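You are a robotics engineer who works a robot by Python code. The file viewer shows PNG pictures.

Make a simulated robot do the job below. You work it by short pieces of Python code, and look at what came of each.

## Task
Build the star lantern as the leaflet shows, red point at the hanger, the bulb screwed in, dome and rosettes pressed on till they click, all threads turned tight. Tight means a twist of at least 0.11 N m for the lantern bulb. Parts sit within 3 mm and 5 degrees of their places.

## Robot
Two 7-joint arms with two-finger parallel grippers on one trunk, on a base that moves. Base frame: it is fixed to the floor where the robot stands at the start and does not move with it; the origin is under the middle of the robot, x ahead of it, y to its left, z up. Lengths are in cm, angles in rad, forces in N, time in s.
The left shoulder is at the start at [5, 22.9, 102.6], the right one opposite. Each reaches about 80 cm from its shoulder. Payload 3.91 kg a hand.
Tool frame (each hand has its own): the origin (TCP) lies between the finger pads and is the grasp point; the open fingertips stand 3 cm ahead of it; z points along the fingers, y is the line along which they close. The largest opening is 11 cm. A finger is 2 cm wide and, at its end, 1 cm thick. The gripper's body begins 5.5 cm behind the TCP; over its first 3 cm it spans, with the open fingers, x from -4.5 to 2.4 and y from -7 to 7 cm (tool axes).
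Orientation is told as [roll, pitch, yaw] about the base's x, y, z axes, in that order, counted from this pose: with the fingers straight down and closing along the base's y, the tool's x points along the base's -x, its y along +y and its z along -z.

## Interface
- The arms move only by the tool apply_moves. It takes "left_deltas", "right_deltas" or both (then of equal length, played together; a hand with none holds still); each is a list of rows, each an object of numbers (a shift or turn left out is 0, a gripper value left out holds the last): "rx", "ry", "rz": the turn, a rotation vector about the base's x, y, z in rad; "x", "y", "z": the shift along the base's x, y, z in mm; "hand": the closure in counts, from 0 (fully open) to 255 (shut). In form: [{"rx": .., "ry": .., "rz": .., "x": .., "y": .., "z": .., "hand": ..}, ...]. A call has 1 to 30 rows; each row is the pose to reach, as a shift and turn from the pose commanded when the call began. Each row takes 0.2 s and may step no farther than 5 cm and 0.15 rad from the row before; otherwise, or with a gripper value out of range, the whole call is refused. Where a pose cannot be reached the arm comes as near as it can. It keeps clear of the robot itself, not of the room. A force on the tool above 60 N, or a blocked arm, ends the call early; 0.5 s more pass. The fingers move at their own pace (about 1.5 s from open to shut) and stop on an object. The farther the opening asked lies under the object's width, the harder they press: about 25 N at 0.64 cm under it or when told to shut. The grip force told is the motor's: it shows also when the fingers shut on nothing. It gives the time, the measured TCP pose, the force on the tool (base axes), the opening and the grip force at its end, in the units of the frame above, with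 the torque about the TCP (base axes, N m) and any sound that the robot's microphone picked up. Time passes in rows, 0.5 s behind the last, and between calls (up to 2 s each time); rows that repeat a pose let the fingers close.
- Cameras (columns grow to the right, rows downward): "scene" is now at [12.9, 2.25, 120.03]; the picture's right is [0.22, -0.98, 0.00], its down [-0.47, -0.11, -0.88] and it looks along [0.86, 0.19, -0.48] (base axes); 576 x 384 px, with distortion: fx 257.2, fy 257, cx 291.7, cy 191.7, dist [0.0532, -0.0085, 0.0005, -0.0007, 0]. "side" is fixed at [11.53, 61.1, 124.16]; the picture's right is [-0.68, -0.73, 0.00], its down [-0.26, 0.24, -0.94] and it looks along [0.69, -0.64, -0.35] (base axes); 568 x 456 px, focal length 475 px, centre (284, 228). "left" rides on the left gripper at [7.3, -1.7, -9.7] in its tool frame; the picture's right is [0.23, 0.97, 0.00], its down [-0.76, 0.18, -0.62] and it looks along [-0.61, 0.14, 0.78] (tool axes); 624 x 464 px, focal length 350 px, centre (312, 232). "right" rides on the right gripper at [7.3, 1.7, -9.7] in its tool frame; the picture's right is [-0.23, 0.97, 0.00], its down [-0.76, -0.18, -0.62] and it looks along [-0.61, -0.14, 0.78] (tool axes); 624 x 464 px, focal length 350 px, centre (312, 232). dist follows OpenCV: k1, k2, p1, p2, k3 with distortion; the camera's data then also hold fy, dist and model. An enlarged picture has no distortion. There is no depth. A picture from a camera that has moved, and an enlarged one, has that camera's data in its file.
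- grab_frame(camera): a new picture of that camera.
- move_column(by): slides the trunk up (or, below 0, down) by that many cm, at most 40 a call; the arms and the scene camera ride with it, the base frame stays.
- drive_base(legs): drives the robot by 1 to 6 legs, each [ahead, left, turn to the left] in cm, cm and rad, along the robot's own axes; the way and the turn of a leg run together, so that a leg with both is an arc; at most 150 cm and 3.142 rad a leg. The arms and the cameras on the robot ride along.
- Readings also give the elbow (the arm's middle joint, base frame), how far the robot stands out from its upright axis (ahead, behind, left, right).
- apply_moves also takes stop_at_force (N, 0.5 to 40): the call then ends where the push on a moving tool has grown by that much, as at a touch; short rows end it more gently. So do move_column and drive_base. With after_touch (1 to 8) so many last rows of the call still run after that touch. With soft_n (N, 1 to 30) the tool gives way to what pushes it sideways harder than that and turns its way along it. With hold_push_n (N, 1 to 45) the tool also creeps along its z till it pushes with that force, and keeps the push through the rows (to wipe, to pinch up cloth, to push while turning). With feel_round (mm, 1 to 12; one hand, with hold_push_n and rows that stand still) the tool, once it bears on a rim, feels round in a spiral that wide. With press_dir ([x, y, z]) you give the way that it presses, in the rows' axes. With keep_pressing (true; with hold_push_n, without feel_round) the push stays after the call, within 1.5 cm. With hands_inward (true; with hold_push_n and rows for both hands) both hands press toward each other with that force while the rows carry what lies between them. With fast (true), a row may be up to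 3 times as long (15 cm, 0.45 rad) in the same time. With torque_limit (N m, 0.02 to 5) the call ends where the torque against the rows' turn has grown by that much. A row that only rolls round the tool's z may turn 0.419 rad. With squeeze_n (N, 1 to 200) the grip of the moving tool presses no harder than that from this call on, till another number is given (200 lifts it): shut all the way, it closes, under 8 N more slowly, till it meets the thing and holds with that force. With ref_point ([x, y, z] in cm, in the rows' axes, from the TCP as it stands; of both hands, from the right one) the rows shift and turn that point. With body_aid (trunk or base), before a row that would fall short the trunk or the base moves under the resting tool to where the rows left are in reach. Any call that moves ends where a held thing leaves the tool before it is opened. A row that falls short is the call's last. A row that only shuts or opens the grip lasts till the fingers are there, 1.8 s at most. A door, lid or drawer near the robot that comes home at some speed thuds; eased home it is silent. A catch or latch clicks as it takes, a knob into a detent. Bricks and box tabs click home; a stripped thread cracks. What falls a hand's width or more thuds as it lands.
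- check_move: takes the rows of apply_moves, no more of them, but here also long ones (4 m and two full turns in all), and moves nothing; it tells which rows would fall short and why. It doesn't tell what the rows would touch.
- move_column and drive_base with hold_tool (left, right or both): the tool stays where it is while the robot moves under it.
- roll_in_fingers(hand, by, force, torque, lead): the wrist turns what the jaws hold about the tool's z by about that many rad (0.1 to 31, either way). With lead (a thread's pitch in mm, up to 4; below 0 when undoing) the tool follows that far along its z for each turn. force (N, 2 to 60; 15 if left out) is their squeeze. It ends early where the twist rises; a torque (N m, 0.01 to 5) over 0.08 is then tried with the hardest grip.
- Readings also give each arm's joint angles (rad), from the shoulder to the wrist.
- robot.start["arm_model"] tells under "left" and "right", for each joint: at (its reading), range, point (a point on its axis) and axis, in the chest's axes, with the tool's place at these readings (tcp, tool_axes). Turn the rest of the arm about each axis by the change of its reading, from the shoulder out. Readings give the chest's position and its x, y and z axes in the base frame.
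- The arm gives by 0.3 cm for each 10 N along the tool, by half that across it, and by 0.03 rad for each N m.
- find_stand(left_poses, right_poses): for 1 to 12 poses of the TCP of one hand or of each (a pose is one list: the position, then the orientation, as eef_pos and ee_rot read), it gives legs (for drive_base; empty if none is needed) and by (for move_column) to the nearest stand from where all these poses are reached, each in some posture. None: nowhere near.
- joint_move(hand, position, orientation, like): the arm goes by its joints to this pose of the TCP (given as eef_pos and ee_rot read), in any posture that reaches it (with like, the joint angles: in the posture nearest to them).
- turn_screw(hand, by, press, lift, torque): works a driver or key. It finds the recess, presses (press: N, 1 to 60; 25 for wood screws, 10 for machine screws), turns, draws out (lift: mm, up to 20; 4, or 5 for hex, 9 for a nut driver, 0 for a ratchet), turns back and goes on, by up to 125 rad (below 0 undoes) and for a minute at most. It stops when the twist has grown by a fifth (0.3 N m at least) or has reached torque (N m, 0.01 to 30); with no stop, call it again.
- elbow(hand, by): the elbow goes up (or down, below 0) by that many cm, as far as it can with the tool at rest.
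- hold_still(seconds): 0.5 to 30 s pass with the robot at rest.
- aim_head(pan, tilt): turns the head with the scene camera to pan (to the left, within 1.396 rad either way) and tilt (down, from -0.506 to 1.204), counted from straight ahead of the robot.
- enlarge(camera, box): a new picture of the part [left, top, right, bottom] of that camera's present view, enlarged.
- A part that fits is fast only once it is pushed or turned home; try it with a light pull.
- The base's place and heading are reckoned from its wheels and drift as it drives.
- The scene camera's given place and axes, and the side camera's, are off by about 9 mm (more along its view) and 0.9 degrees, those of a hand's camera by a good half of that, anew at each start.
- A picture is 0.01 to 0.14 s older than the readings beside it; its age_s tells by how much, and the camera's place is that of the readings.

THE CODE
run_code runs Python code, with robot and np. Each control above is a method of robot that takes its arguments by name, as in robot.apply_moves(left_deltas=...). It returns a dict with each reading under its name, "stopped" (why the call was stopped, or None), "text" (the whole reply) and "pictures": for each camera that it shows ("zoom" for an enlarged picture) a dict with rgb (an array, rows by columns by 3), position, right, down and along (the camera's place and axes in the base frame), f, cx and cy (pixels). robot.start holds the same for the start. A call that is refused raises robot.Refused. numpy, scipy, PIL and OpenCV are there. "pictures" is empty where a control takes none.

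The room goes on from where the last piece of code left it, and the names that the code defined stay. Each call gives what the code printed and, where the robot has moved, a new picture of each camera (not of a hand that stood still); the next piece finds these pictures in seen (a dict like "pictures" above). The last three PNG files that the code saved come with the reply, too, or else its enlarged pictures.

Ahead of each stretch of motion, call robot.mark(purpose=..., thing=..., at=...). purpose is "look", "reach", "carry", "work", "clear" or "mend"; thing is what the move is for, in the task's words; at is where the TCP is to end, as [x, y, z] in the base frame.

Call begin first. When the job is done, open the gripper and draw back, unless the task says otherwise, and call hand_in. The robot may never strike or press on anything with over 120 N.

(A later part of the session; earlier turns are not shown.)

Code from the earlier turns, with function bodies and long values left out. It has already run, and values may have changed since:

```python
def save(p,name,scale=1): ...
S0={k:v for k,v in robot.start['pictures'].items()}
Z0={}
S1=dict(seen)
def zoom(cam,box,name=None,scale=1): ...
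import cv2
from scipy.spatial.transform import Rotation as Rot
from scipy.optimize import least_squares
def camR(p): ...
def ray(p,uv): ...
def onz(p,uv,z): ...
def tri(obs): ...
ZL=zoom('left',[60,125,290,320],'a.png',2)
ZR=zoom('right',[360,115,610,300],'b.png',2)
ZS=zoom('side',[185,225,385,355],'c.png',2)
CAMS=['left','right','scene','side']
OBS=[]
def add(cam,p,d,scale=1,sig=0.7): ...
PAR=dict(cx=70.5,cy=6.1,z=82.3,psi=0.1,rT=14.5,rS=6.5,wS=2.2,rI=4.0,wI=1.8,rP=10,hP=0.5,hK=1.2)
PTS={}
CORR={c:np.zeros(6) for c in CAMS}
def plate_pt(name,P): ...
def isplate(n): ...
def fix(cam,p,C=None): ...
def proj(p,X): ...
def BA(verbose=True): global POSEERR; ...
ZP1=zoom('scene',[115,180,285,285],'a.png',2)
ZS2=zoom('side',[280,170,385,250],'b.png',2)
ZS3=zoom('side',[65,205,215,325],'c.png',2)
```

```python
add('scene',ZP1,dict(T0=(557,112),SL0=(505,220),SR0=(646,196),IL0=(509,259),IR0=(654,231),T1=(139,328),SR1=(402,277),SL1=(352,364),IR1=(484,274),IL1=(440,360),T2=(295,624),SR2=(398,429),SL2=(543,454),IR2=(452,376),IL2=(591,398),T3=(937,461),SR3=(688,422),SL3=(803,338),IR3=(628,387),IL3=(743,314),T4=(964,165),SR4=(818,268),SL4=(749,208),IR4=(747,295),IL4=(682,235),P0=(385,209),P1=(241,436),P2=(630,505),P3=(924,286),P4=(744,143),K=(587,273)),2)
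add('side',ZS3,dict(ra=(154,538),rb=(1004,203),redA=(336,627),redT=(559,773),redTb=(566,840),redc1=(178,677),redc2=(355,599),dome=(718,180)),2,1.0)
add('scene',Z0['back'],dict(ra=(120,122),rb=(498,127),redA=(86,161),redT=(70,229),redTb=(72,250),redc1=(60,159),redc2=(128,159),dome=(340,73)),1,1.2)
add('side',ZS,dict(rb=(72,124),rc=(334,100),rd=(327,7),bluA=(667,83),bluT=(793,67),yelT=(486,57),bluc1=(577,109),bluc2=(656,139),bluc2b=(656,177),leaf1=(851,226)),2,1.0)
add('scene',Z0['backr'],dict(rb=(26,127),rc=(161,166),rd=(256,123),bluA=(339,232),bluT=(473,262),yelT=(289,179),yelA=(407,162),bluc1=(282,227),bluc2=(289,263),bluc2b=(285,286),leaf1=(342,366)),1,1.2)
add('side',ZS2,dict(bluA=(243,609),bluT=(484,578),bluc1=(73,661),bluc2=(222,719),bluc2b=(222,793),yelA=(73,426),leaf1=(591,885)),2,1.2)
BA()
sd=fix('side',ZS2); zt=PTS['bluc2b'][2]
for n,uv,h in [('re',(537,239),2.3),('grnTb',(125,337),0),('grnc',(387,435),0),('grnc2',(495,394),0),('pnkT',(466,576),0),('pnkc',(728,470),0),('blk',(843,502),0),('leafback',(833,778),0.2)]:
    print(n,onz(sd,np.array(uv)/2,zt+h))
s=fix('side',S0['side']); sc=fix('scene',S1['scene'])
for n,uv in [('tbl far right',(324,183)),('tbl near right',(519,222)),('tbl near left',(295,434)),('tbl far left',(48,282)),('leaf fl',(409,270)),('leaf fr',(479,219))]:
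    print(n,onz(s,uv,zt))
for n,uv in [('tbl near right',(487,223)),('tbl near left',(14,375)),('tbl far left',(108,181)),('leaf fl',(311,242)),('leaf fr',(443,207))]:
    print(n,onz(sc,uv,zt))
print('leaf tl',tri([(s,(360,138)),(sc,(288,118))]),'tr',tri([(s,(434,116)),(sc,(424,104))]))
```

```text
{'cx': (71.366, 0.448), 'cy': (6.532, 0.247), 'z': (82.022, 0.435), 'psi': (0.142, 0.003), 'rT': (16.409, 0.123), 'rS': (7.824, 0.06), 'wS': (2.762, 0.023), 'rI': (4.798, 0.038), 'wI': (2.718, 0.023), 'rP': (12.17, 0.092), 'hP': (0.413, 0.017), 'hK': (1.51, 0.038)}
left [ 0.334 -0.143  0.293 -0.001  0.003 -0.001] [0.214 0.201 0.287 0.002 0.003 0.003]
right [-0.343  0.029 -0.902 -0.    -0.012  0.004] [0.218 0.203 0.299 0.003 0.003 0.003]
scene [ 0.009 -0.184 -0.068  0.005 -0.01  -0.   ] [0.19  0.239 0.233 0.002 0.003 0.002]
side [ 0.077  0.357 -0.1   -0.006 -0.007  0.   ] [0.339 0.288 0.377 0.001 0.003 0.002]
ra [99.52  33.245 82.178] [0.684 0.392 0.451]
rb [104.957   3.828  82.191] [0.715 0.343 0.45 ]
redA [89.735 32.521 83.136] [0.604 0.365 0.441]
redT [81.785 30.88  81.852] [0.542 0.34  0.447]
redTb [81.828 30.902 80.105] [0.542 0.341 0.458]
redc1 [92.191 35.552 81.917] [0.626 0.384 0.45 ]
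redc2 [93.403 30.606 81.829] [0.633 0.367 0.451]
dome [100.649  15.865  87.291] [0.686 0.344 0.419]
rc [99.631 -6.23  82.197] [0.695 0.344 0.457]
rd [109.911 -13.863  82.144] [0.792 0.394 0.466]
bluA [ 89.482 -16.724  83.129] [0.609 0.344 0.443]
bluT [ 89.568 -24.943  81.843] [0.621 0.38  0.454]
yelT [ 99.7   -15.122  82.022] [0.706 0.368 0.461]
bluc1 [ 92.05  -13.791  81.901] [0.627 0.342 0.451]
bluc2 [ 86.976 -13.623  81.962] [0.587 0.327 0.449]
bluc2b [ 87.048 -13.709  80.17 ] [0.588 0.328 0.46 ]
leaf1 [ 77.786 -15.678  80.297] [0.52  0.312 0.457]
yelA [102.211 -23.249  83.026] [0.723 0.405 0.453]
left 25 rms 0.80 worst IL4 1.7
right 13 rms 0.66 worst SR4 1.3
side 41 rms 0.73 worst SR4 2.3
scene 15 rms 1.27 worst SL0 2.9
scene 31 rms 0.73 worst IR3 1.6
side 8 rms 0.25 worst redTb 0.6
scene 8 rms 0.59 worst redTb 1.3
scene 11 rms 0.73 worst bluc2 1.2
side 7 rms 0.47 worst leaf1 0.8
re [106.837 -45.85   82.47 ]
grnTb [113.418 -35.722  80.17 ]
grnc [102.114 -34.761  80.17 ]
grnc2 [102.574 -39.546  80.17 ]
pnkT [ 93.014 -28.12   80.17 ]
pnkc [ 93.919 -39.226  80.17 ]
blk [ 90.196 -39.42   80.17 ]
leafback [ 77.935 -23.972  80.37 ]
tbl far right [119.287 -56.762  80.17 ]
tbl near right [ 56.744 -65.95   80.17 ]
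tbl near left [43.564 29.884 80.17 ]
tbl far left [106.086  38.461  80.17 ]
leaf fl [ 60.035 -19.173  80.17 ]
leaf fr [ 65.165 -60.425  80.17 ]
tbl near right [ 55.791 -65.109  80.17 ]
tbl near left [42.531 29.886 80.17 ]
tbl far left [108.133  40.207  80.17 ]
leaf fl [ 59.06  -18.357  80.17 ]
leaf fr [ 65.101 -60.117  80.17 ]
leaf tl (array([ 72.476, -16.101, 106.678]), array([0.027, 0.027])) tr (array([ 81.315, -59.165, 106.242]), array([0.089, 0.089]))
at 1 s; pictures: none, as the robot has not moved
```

```python
for nm,h,pos in [('plate','right',[71.4,6.5,88]),('bulb','right',[87.5,-42.5,86]),('bulb','left',[87.5,-42.5,86]),('rd','right',[110,-14,83.5]),('re','right',[107,-46,83.5]),('ra','left',[99.5,33,83.5]),('red','left',[90,32.5,83.5]),('blue','right',[89.5,-15,83.5]),('yel','right',[102,-24,83.5]),('dome','left',[100.6,15.9,86])]:
    for pitch in (0,-0.3,-0.6,-0.9):
        try:
            r=robot.find_stand(**{h+'_poses':[pos+[0,pitch,0.14]]}); print(nm,h,pitch,r['text'].replace('\n',' | '))
        except Exception as e: print(nm,e)
```

```text
plate right 0 legs: [[15.0, 15.0, 0.0], [0.0, 0.0, 0.262]] | by: 0.0
plate right -0.3 legs: [[15.0, 15.0, 0.0]] | by: 0.0
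plate right -0.6 legs: [[15.0, 7.5, 0.0]] | by: 0.0
plate right -0.9 legs: [[7.5, 7.5, 0.0]] | by: 0.0
bulb right 0 legs: [[30.0, -7.5, 0.0], [0.0, 0.0, 0.262]] | by: 0.0
bulb right -0.3 legs: [[30.0, -7.5, 0.0]] | by: 0.0
bulb right -0.6 legs: [[30.0, -7.5, 0.0]] | by: 0.0
bulb right -0.9 legs: [[22.5, -7.5, 0.0]] | by: 0.0
bulb left 0 legs: [[30.0, -37.5, 0.0], [0.0, 0.0, -0.524]] | by: 0.0
bulb left -0.3 legs: [[37.5, -37.5, 0.0]] | by: 0.0
bulb left -0.6 legs: [[37.5, -37.5, 0.0]] | by: 0.0
bulb left -0.9 legs: [[30.0, -37.5, 0.0]] | by: 0.0
rd right 0 legs: [[30.0, -22.5, 0.0], [0.0, 0.0, 1.571]] | by: 0.0
rd right -0.3 legs: [[30.0, -15.0, 0.0], [0.0, 0.0, 1.047]] | by: -10.0
rd right -0.6 legs: [[30.0, -15.0, 0.0], [0.0, 0.0, 1.047]] | by: -10.0
rd right -0.9 legs: [[30.0, -7.5, 0.0], [0.0, 0.0, 0.524]] | by: 0.0
re right 0 legs: [[30.0, -37.5, 0.0], [0.0, 0.0, 1.047]] | by: 0.0
re right -0.3 legs: [[30.0, -37.5, 0.0], [0.0, 0.0, 1.047]] | by: 0.0
re right -0.6 legs: [[37.5, -37.5, 0.0], [0.0, 0.0, 0.262]] | by: 0.0
re right -0.9 legs: [[30.0, -22.5, 0.0], [0.0, 0.0, 0.524]] | by: 0.0
ra left 0 legs: None | by: None
ra left -0.3 legs: [[30.0, -7.5, 0.0], [0.0, 0.0, -0.262]] | by: 0.0
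ra left -0.6 legs: [[30.0, -7.5, 0.0], [0.0, 0.0, -0.262]] | by: 0.0
ra left -0.9 legs: [[30.0, -7.5, 0.0], [0.0, 0.0, -0.262]] | by: 0.0
red left 0 legs: [[30.0, -7.5, 0.0], [0.0, 0.0, -0.262]] | by: 0.0
red left -0.3 legs: [[30.0, -7.5, 0.0], [0.0, 0.0, -0.262]] | by: 0.0
red left -0.6 legs: [[30.0, -7.5, 0.0]] | by: 0.0
red left -0.9 legs: [[22.5, 0.0, 0.0]] | by: 0.0
blue right 0 legs: [[30.0, -7.5, 0.0], [0.0, 0.0, 0.524]] | by: 0.0
blue right -0.3 legs: [[30.0, -7.5, 0.0], [0.0, 0.0, 0.262]] | by: 0.0
blue right -0.6 legs: [[30.0, -7.5, 0.0]] | by: 0.0
blue right -0.9 legs: [[22.5, 0.0, 0.0]] | by: 0.0
yel right 0 legs: [[30.0, -15.0, 0.0], [0.0, 0.0, 1.047]] | by: -10.0
yel right -0.3 legs: [[30.0, -7.5, 0.0], [0.0, 0.0, 0.524]] | by: 0.0
yel right -0.6 legs: [[30.0, -7.5, 0.0], [0.0, 0.0, 0.524]] | by: 0.0
yel right -0.9 legs: [[30.0, -7.5, 0.0], [0.0, 0.0, 0.262]] | by: 0.0
dome left 0 legs: [[30.0, -7.5, 0.0], [0.0, 0.0, -1.047]] | by: -10.0
dome left -0.3 legs: [[30.0, -7.5, 0.0], [0.0, 0.0, -1.047]] | by: -10.0
dome left -0.6 legs: [[30.0, -7.5, 0.0], [0.0, 0.0, -0.262]] | by: 0.0
dome left -0.9 legs: [[30.0, -7.5, 0.0], [0.0, 0.0, -0.262]] | by: 0.0
at 1 s; pictures: scene, side
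```

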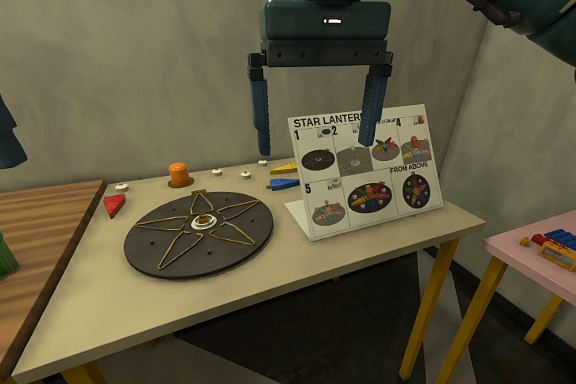

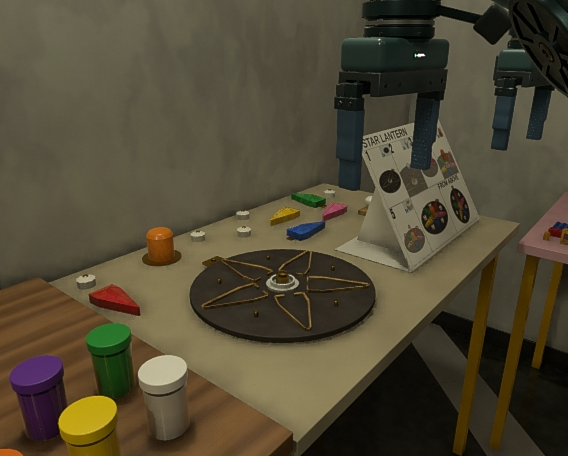

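```python
AM=robot.start['arm_model']
def fk(q,h='right'):
    m=AM[h]; R=np.eye(3); t=np.zeros(3); pts=[];axs=[]
    for i in range(7):
        p=np.array(m['point'][i]);a=np.array(m['axis'][i]);a=a/np.linalg.norm(a)
        pts.append(R@p+t);axs.append(R@a)
        Ri=cv2.Rodrigues(a*(q[i]-m['at'][i]))[0]
        t=R@(p-Ri@p)+t; R=R@Ri
    return R@np.array(m['tcp'])+t, R@np.array(m['tool_axes']).T, np.array(pts),np.array(axs)
for q4 in (0.035,0.2,0.4,0.6,0.8,1.0,1.5,2,2.5):
    q=list(AM['right']['at']);q[3]=q4; P=fk(q)[2]; print(q4,np.linalg.norm(P[5]-P[1]))
st=set()
for pos in [[99.5,33,84],[90,32.5,84],[100.6,15.9,86],[105,4,84],[112,-14,90],[114,-14,90],[116,-20,90],[118,-30,90],[120,-30,90],[122,-30,90],[108,10,90],[110,5,90],[104,25,90],[95,33,90],[85,45,90]]:
    for pitch in (0,-0.25):
        r=robot.find_stand(right_poses=[pos+[0,pitch,0.6]]); print(pos,pitch,r['text'].replace('\n',' | '))
```

```text
0.035 61.05878772080455
0.2 61.09253223605977
0.4 60.57662476639446
0.6 59.45562403038872
0.8 57.74074046909252
1.0 55.4491251030655
1.5 47.36089469056813
2 36.33031510846514
2.5 23.046479412816833
[99.5, 33, 84] 0 legs: None | by: None
[99.5, 33, 84] -0.25 legs: [[30.0, -7.5, 0.0], [0.0, 0.0, 1.571]] | by: -10.0
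[90, 32.5, 84] 0 legs: [[22.5, 0.0, 0.0], [0.0, 0.0, 1.571]] | by: 0.0
[90, 32.5, 84] -0.25 legs: [[22.5, 0.0, 0.0], [0.0, 0.0, 1.571]] | by: 0.0
[100.6, 15.9, 86] 0 legs: [[30.0, -7.5, 0.0], [0.0, 0.0, 1.571]] | by: -10.0
[100.6, 15.9, 86] -0.25 legs: [[30.0, -7.5, 0.0], [0.0, 0.0, 1.571]] | by: -10.0
[105, 4, 84] 0 legs: [[30.0, -7.5, 0.0], [0.0, 0.0, 1.571]] | by: -10.0
[105, 4, 84] -0.25 legs: [[30.0, -7.5, 0.0], [0.0, 0.0, 1.571]] | by: -10.0
[112, -14, 90] 0 legs: None | by: None
[112, -14, 90] -0.25 legs: [[30.0, -22.5, 0.0], [0.0, 0.0, 1.571]] | by: 0.0
[114, -14, 90] 0 legs: None | by: None
[114, -14, 90] -0.25 legs: [[30.0, -22.5, 0.0], [0.0, 0.0, 1.571]] | by: 0.0
[116, -20, 90] 0 legs: [[90.0, -82.5, 0.0], [0.0, 0.0, 1.571]] | by: 0.0
[116, -20, 90] -0.25 legs: [[90.0, -82.5, 0.0], [0.0, 0.0, 1.571]] | by: 0.0
[118, -30, 90] 0 legs: [[90.0, -82.5, 0.0], [0.0, 0.0, 1.571]] | by: 0.0
[118, -30, 90] -0.25 legs: [[90.0, -82.5, 0.0], [0.0, 0.0, 1.571]] | by: 0.0
[120, -30, 90] 0 legs: [[90.0, -82.5, 0.0], [0.0, 0.0, 1.571]] | by: 0.0
[120, -30, 90] -0.25 legs: [[90.0, -82.5, 0.0], [0.0, 0.0, 1.571]] | by: 0.0
[122, -30, 90] 0 legs: [[90.0, -82.5, 0.0], [0.0, 0.0, 1.571]] | by: 0.0
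[122, -30, 90] -0.25 legs: [[90.0, -82.5, 0.0], [0.0, 0.0, 1.571]] | by: 0.0
[108, 10, 90] 0 legs: None | by: None
[108, 10, 90] -0.25 legs: [[30.0, -7.5, 0.0], [0.0, 0.0, 1.571]] | by: -10.0
[110, 5, 90] 0 legs: None | by: None
[110, 5, 90] -0.25 legs: [[30.0, -7.5, 0.0], [0.0, 0.0, 1.571]] | by: -10.0
[104, 25, 90] 0 legs: None | by: None
[104, 25, 90] -0.25 legs: [[30.0, -7.5, 0.0], [0.0, 0.0, 1.571]] | by: -10.0
[95, 33, 90] 0 legs: [[22.5, 0.0, 0.0], [0.0, 0.0, 1.571]] | by: 0.0
[95, 33, 90] -0.25 legs: [[22.5, 0.0, 0.0], [0.0, 0.0, 1.571]] | by: 0.0
[85, 45, 90] 0 legs: [[15.0, 45.0, 0.0], [0.0, 0.0, 1.047]] | by: 0.0
[85, 45, 90] -0.25 legs: [[22.5, 60.0, 0.0], [0.0, 0.0, 0.262]] | by: 0.0
at 1 s; pictures: scene, side
```

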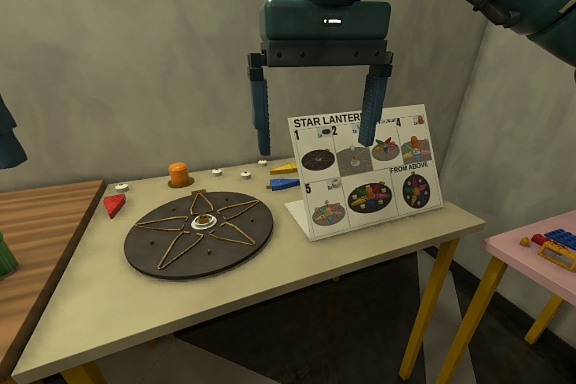

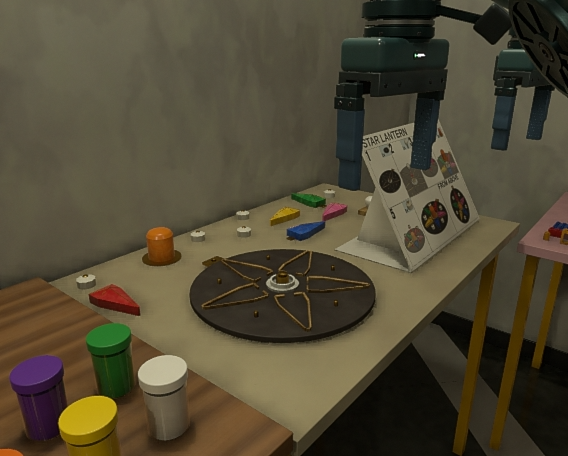

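```python
print('pink corner',tri([(s,(520,241)),(sc,(484,240))]))
print('table leg R top',tri([(s,(489,262)),(sc,(448,243))]))
print('table leg R foot',onz(sc,(407,373),0), 'pink far leg foot',onz(sc,(531,341),0))
print('pink leg',tri([(s,(527,262)),(sc,(497,261))]))
s0=fix('scene',S0['scene']); lf=fix('left',S0['left'])
print('wood corner',tri([(s0,(187,281)),(lf,(380,93))]))
print('wood far corner',tri([(s0,(254,159)),(s,(30,277))]))
print('leg L',tri([(s0,(217,299)),(lf,(329,78))]))
print('green jar top',tri([(s0,(183,185)),(lf,(415,285)),(s,(109,334))]),'white',tri([(s0,(159,208)),(s,(163,367))]))
zoom('side',[345,185,385,225],'a.png',1)
zoom('scene',[330,200,576,384],'b.png',2);
```

```text
pink corner (array([ 55.474, -65.936,  74.895]), array([0.175, 0.175]))
table leg R top (array([ 62.187, -63.342,  67.924]), array([0.574, 0.574]))
table leg R foot [ 61.505 -63.704   0.   ] pink far leg foot [  61.21  -127.471    0.   ]
pink leg (array([ 54.955, -73.062,  66.513]), array([0.275, 0.275]))
wood corner (array([43.079, 30.855, 81.071]), array([0.586, 0.586]))
wood far corner (array([108.111,  41.005,  81.144]), array([0.246, 0.246]))
leg L (array([43.697, 25.193, 76.87 ]), array([0.31, 0.31]))
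green jar top (array([63.951, 42.818, 90.281]), array([0.063, 0.067, 0.025])) white (array([53.055, 41.303, 90.43 ]), array([0.085, 0.085]))
at 1 s; pictures: a.png, b.png
```

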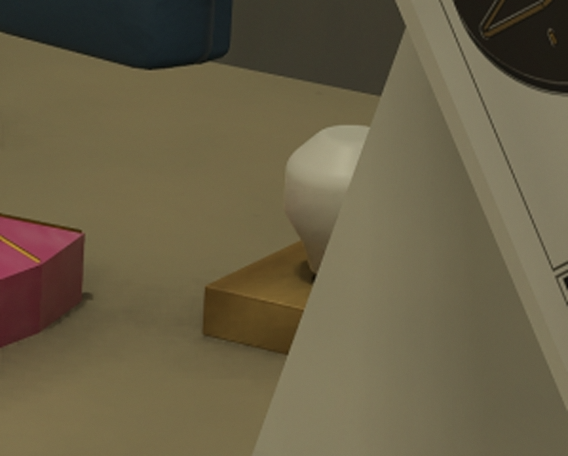

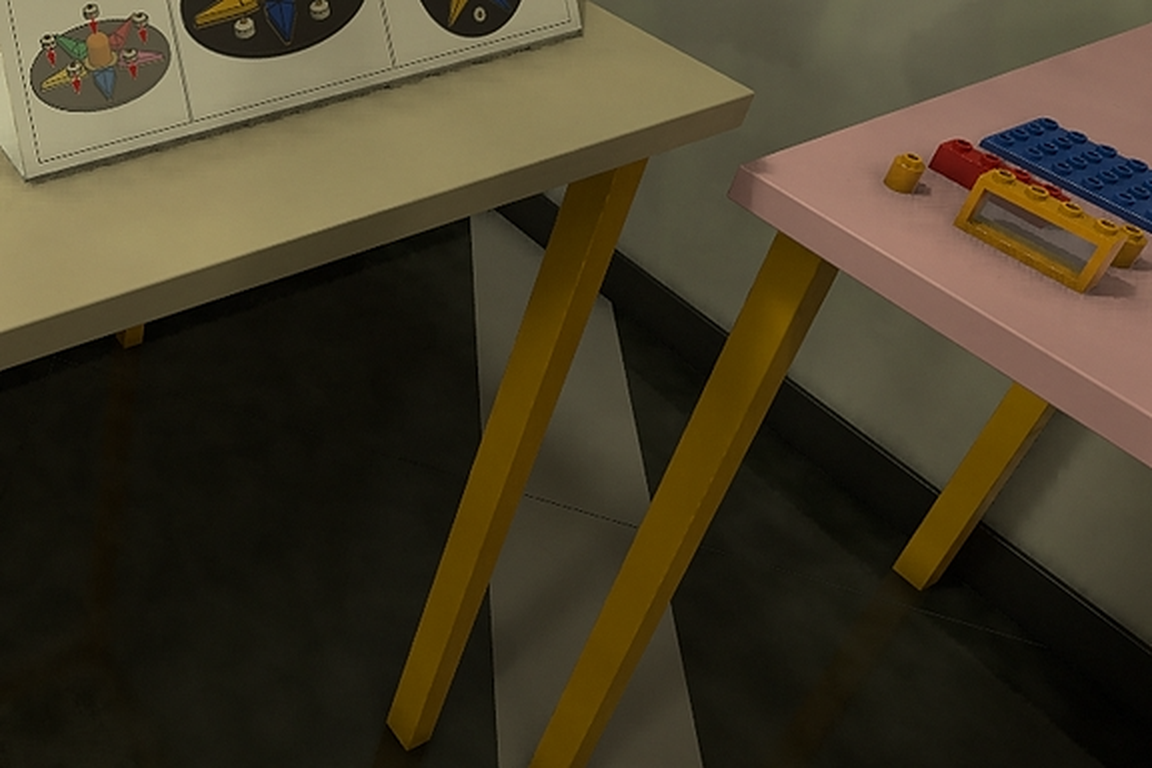

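```python
LAST={}
def show(r,h='right'):
    LAST.update(r)
    print('t',r['clock'],'stopped',r['stopped'],'| pos',r[h+'_eef_pos'],'rot',r[h+'_ee_rot'],'F',r[h+'_contact_force'],'T',r[h+'_ft_torque'],'open',r[h+'_opening'],'grip',r[h+'_finger_force'])
    print('   q',r[h+'_joint angles'],'elbow',r[h+'_elbow'],'base',r['robot x, y, heading'],'chest',r['chest position'])
    known=('clock','left_','right_','trunk travel','robot x','stands out','chest','head pan')
    for l in r['text'].split('\n'):
        if not l.startswith(known) or 'mean' in l: print('   >>',l)
def arc_leg(goal):
    x,y,h=LAST['robot x, y, heading']; th=goal[2]-h; d=np.array([goal[0]-x,goal[1]-y]); a=-(h+th/2)
    v=np.array([[np.cos(a),-np.sin(a)],[np.sin(a),np.cos(a)]])@d/np.sinc(th/2/np.pi)
    return [float(v[0]),float(v[1]),float(th)]
LAST.update(robot.start)
robot.mark(purpose='reach',thing='lantern bulb',at=[65.2,0.2,134.4])
show(robot.move_column(by=21))
leg=arc_leg((32.4,-25.5,0.95));print(leg)
show(robot.drive_base(legs=[leg]))
show(robot.aim_head(pan=-0.55,tilt=0.88))
```

```text
t 4.4 stopped None | pos [39.93, -11.66, 134.33] rot [0.002, 0.001, 0.0] F [-0.1, -0.4, 0.2] T [-0.03, 0.04, 0.0] open 11.01 grip 0.0
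   q [2.166, 0.494, -1.412, 1.508, -1.028, 2.009, -1.96] elbow [28.25, -36.09, 139.79] base [0.02, 0.06, 0.0] chest [0.05, -0.02, 123.58]
[17.766318724885288, -38.988624354789, 0.95]
t 12.7 stopped stopped in leg 1: the robot was blocked (the scanner: something stands in the base's way); the commanded pose is now the measured one | pos [63.92, 0.67, 134.54] rot [0.0, 0.0, 0.951] F [-0.5, 0.1, -0.7] T [-0.02, -0.02, -0.01] open 11.01 grip 0.0
   q [2.168, 0.492, -1.41, 1.504, -1.026, 2.012, -1.962] elbow [76.58, -22.74, 139.7] base [31.47, -25.2, 0.949] chest [31.0, -24.87, 123.59]
   >> stops so far: 1
   >> stopped in leg 1: the robot was blocked (the scanner: something stands in the base's way); the commanded pose is now the measured one
t 13.9 stopped None | pos [63.92, 0.67, 134.54] rot [0.0, 0.0, 0.951] F [0.3, -1.1, 0.0] T [0.0, -0.01, 0.0] open 11.01 grip 0.1
   q [2.168, 0.492, -1.41, 1.504, -1.026, 2.012, -1.962] elbow [76.58, -22.74, 139.7] base [31.47, -25.2, 0.949] chest [31.0, -24.87, 123.59]
   >> stops so far: 1
at 14 s; pictures: scene, right, left, side
```

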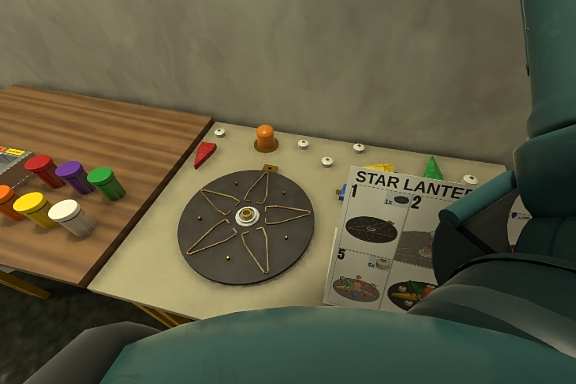

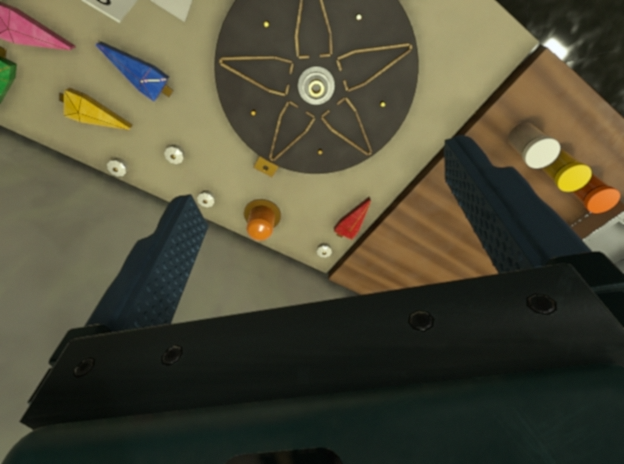

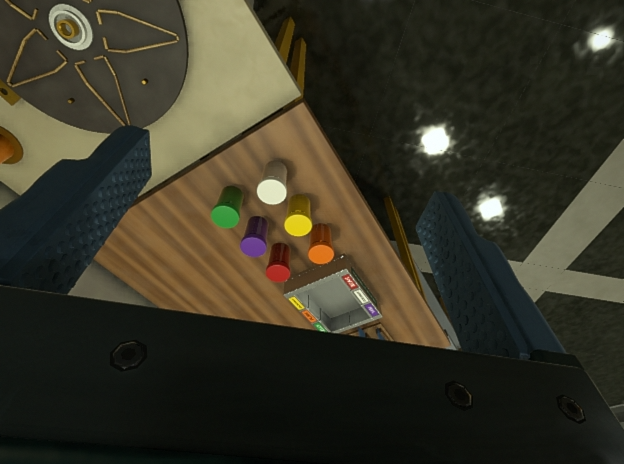

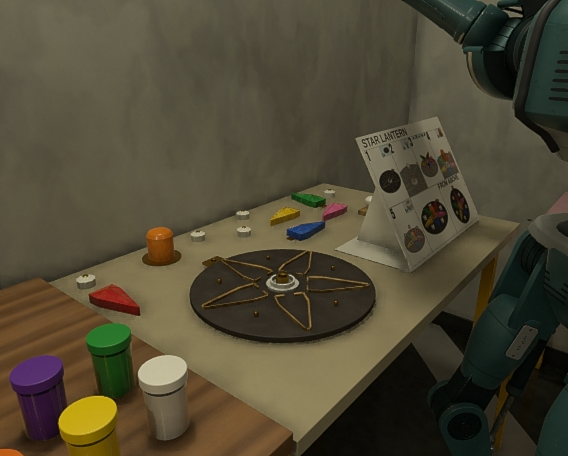

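```python
S2=dict(seen)
R2a=zoom('right',[200,0,440,180],'a.png',2)
R2b=zoom('right',[0,0,240,180],'b.png',2)
R2c=zoom('right',[180,130,390,285],'c.png',2)
```

```text
at 14 s; pictures: a.png, b.png, c.png
```

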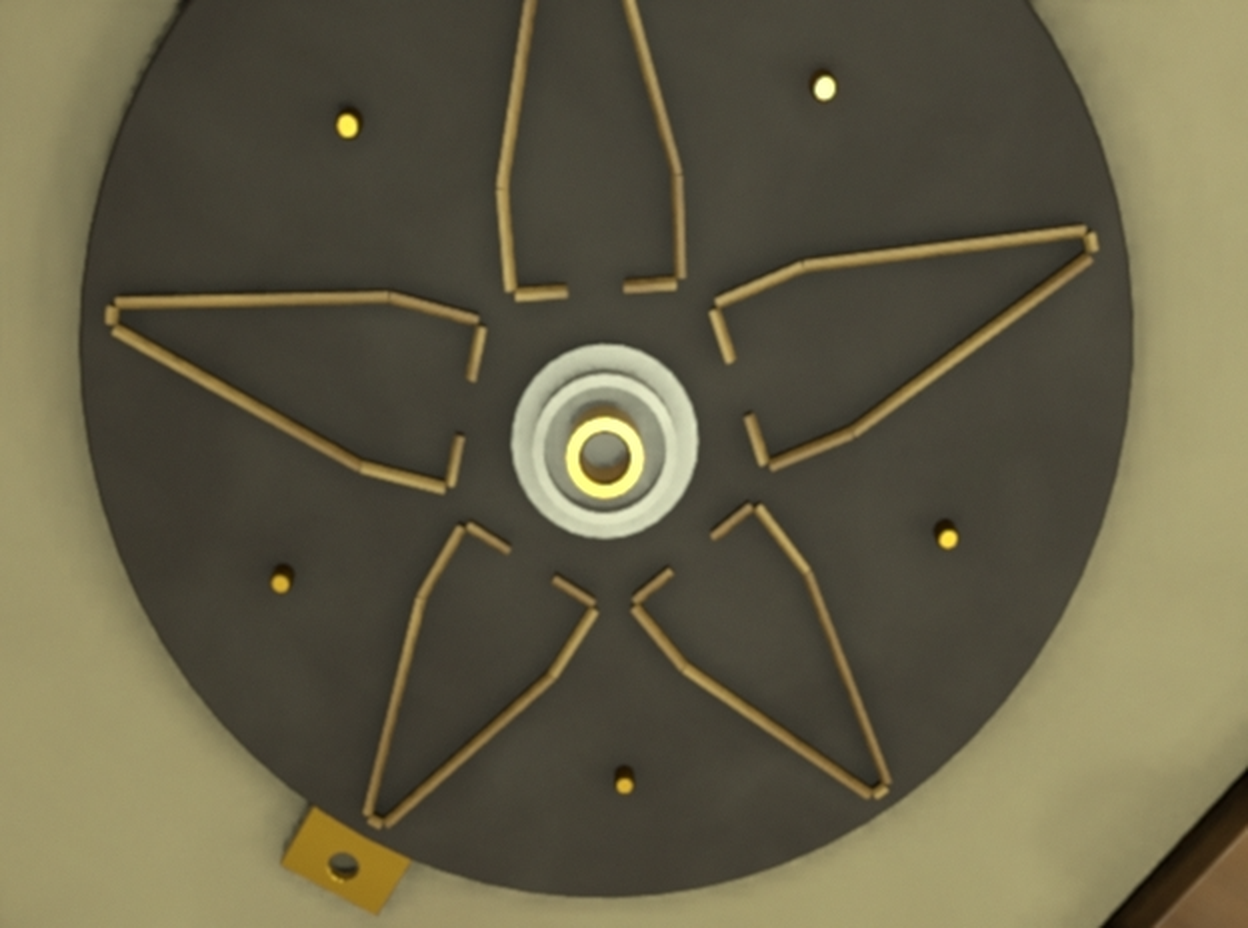

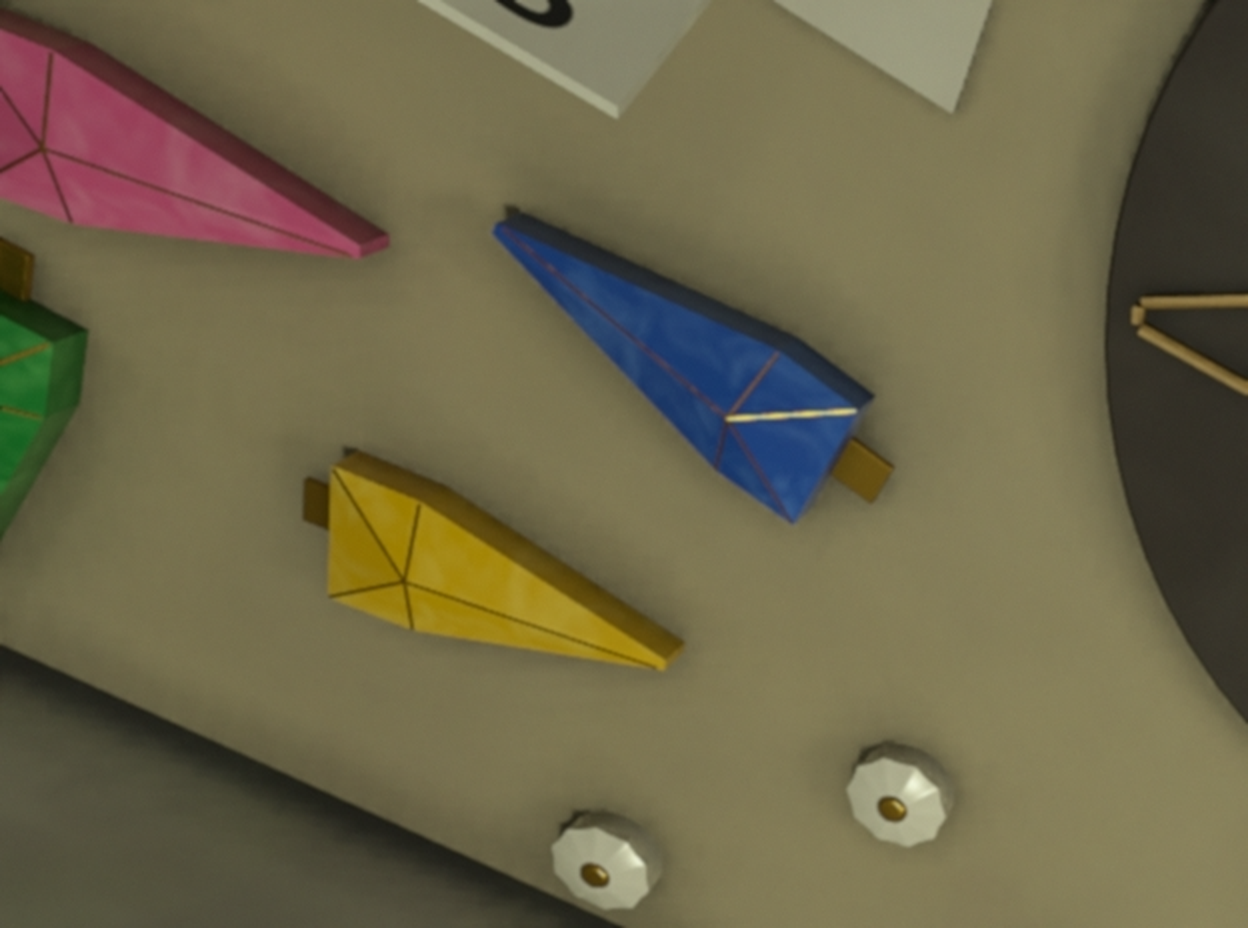

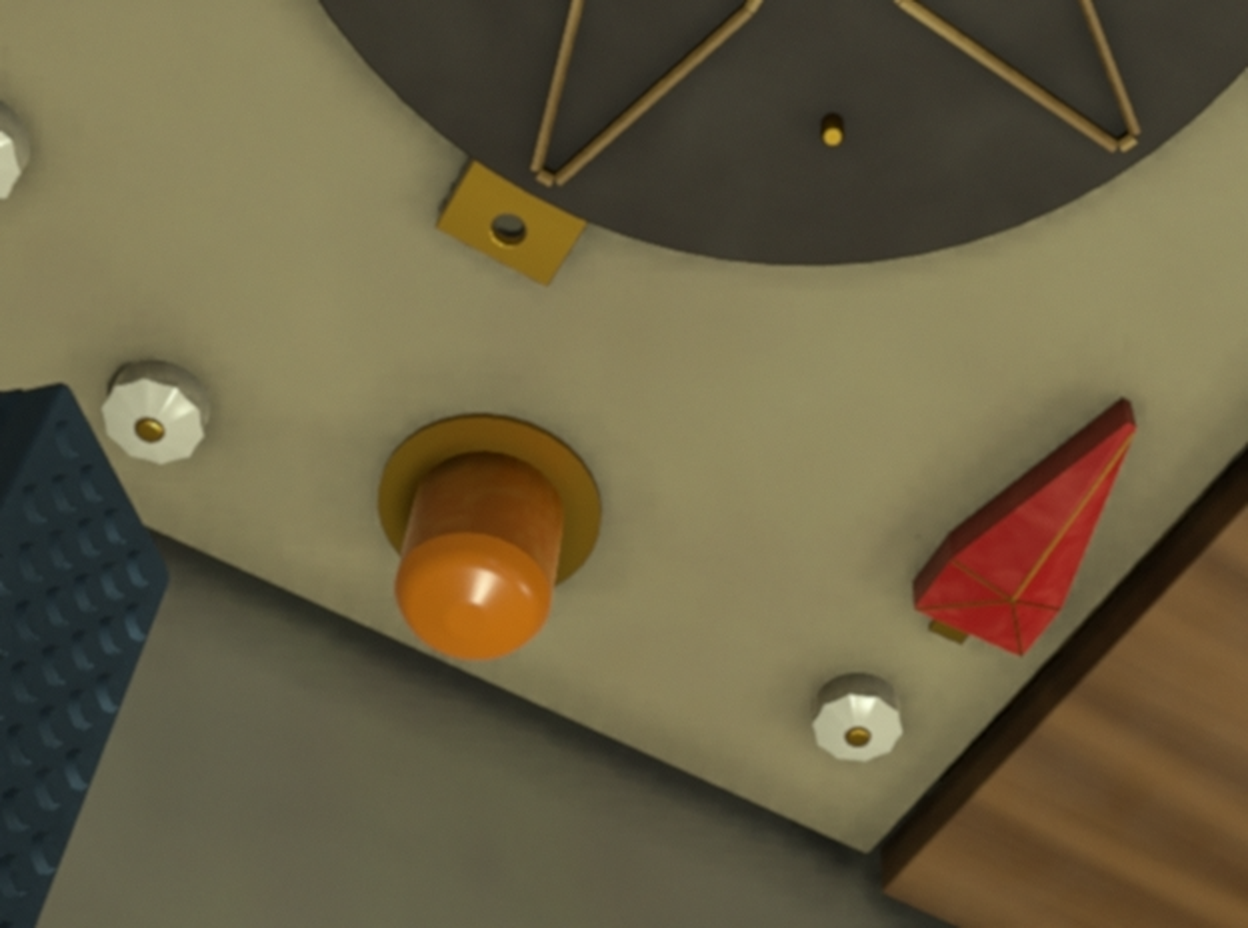

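```python
C2a=zoom('scene',[160,160,340,290],'a.png',2)
C2b=zoom('scene',[290,110,500,210],'b.png',2)
L2=zoom('left',[0,0,200,150],'c.png',2)
```

```text
at 14 s; pictures: a.png, b.png, c.png
```

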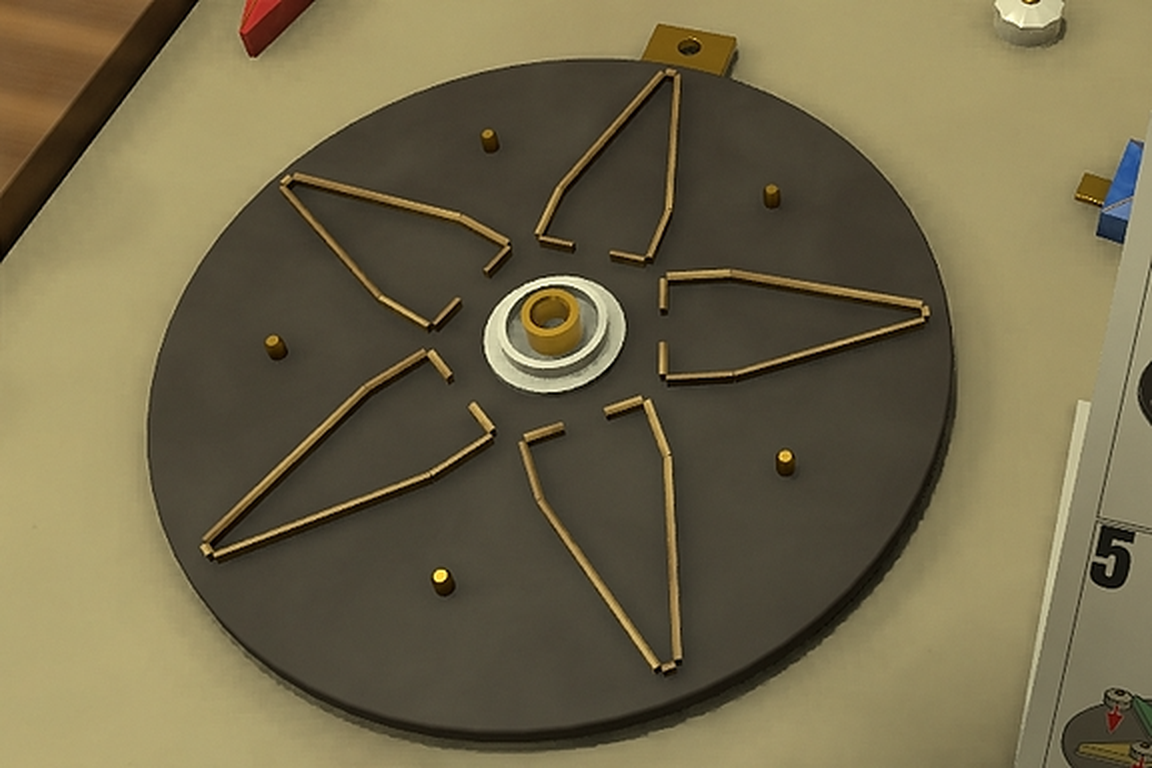

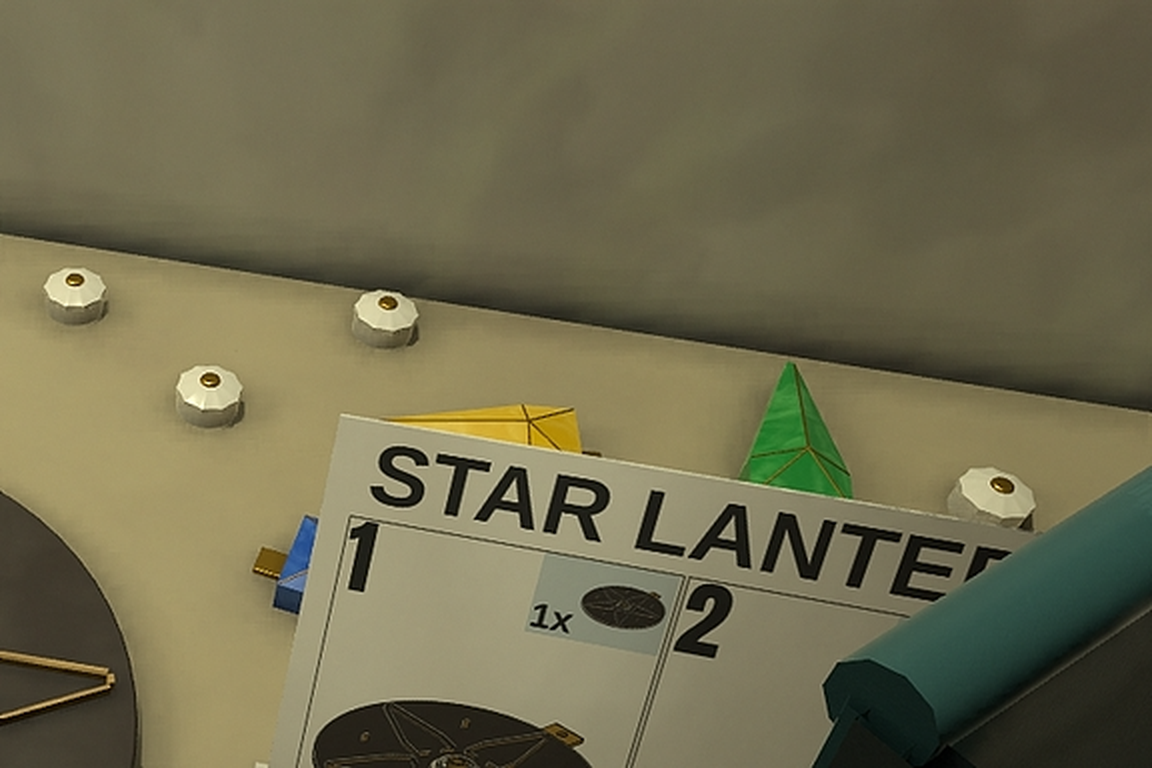

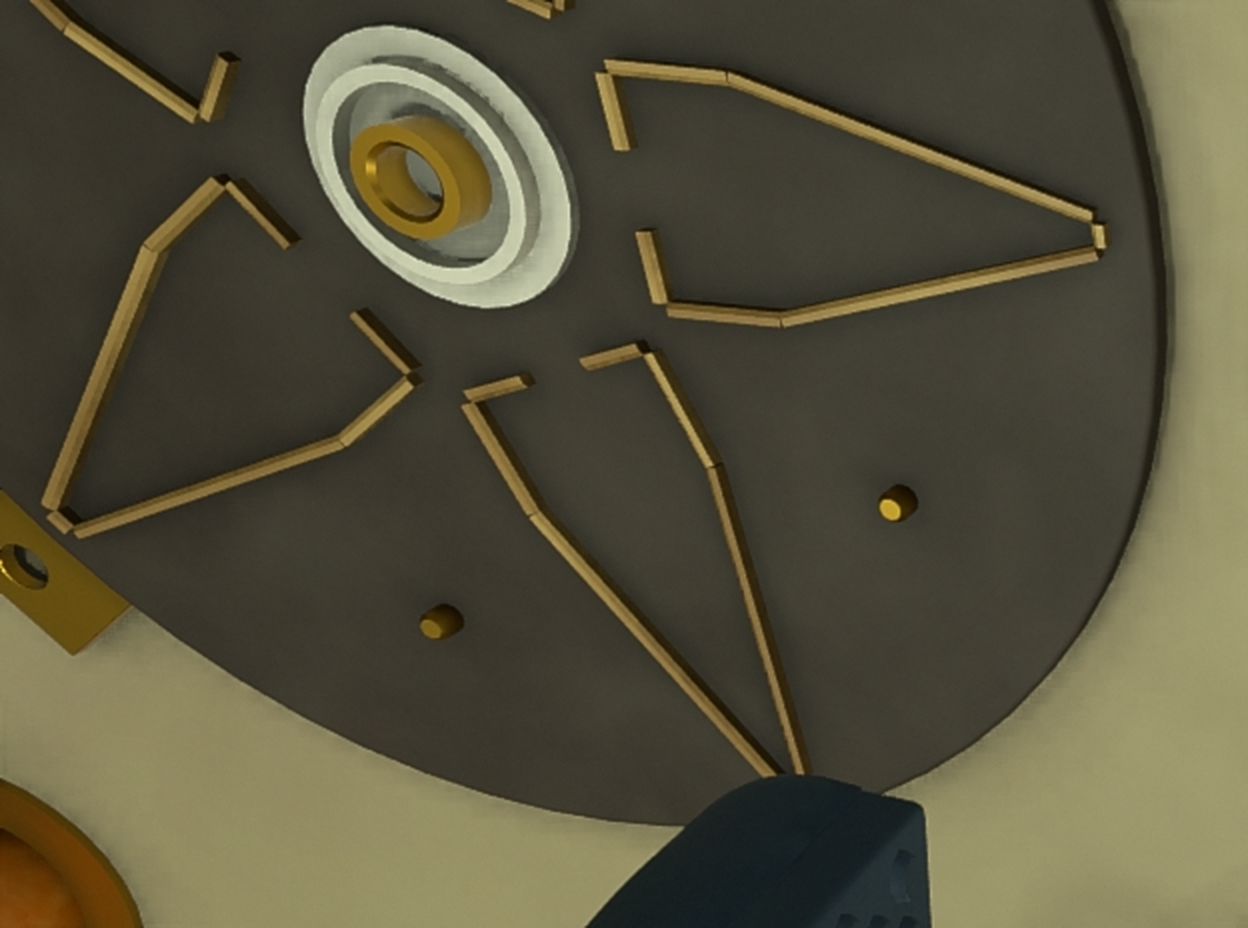

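```python
F1=zoom('right',[140,170,244,248],'a.png',2)
F2=zoom('right',[410,120,514,198],'b.png',2)
```

```text
at 14 s; pictures: a.png, b.png
```

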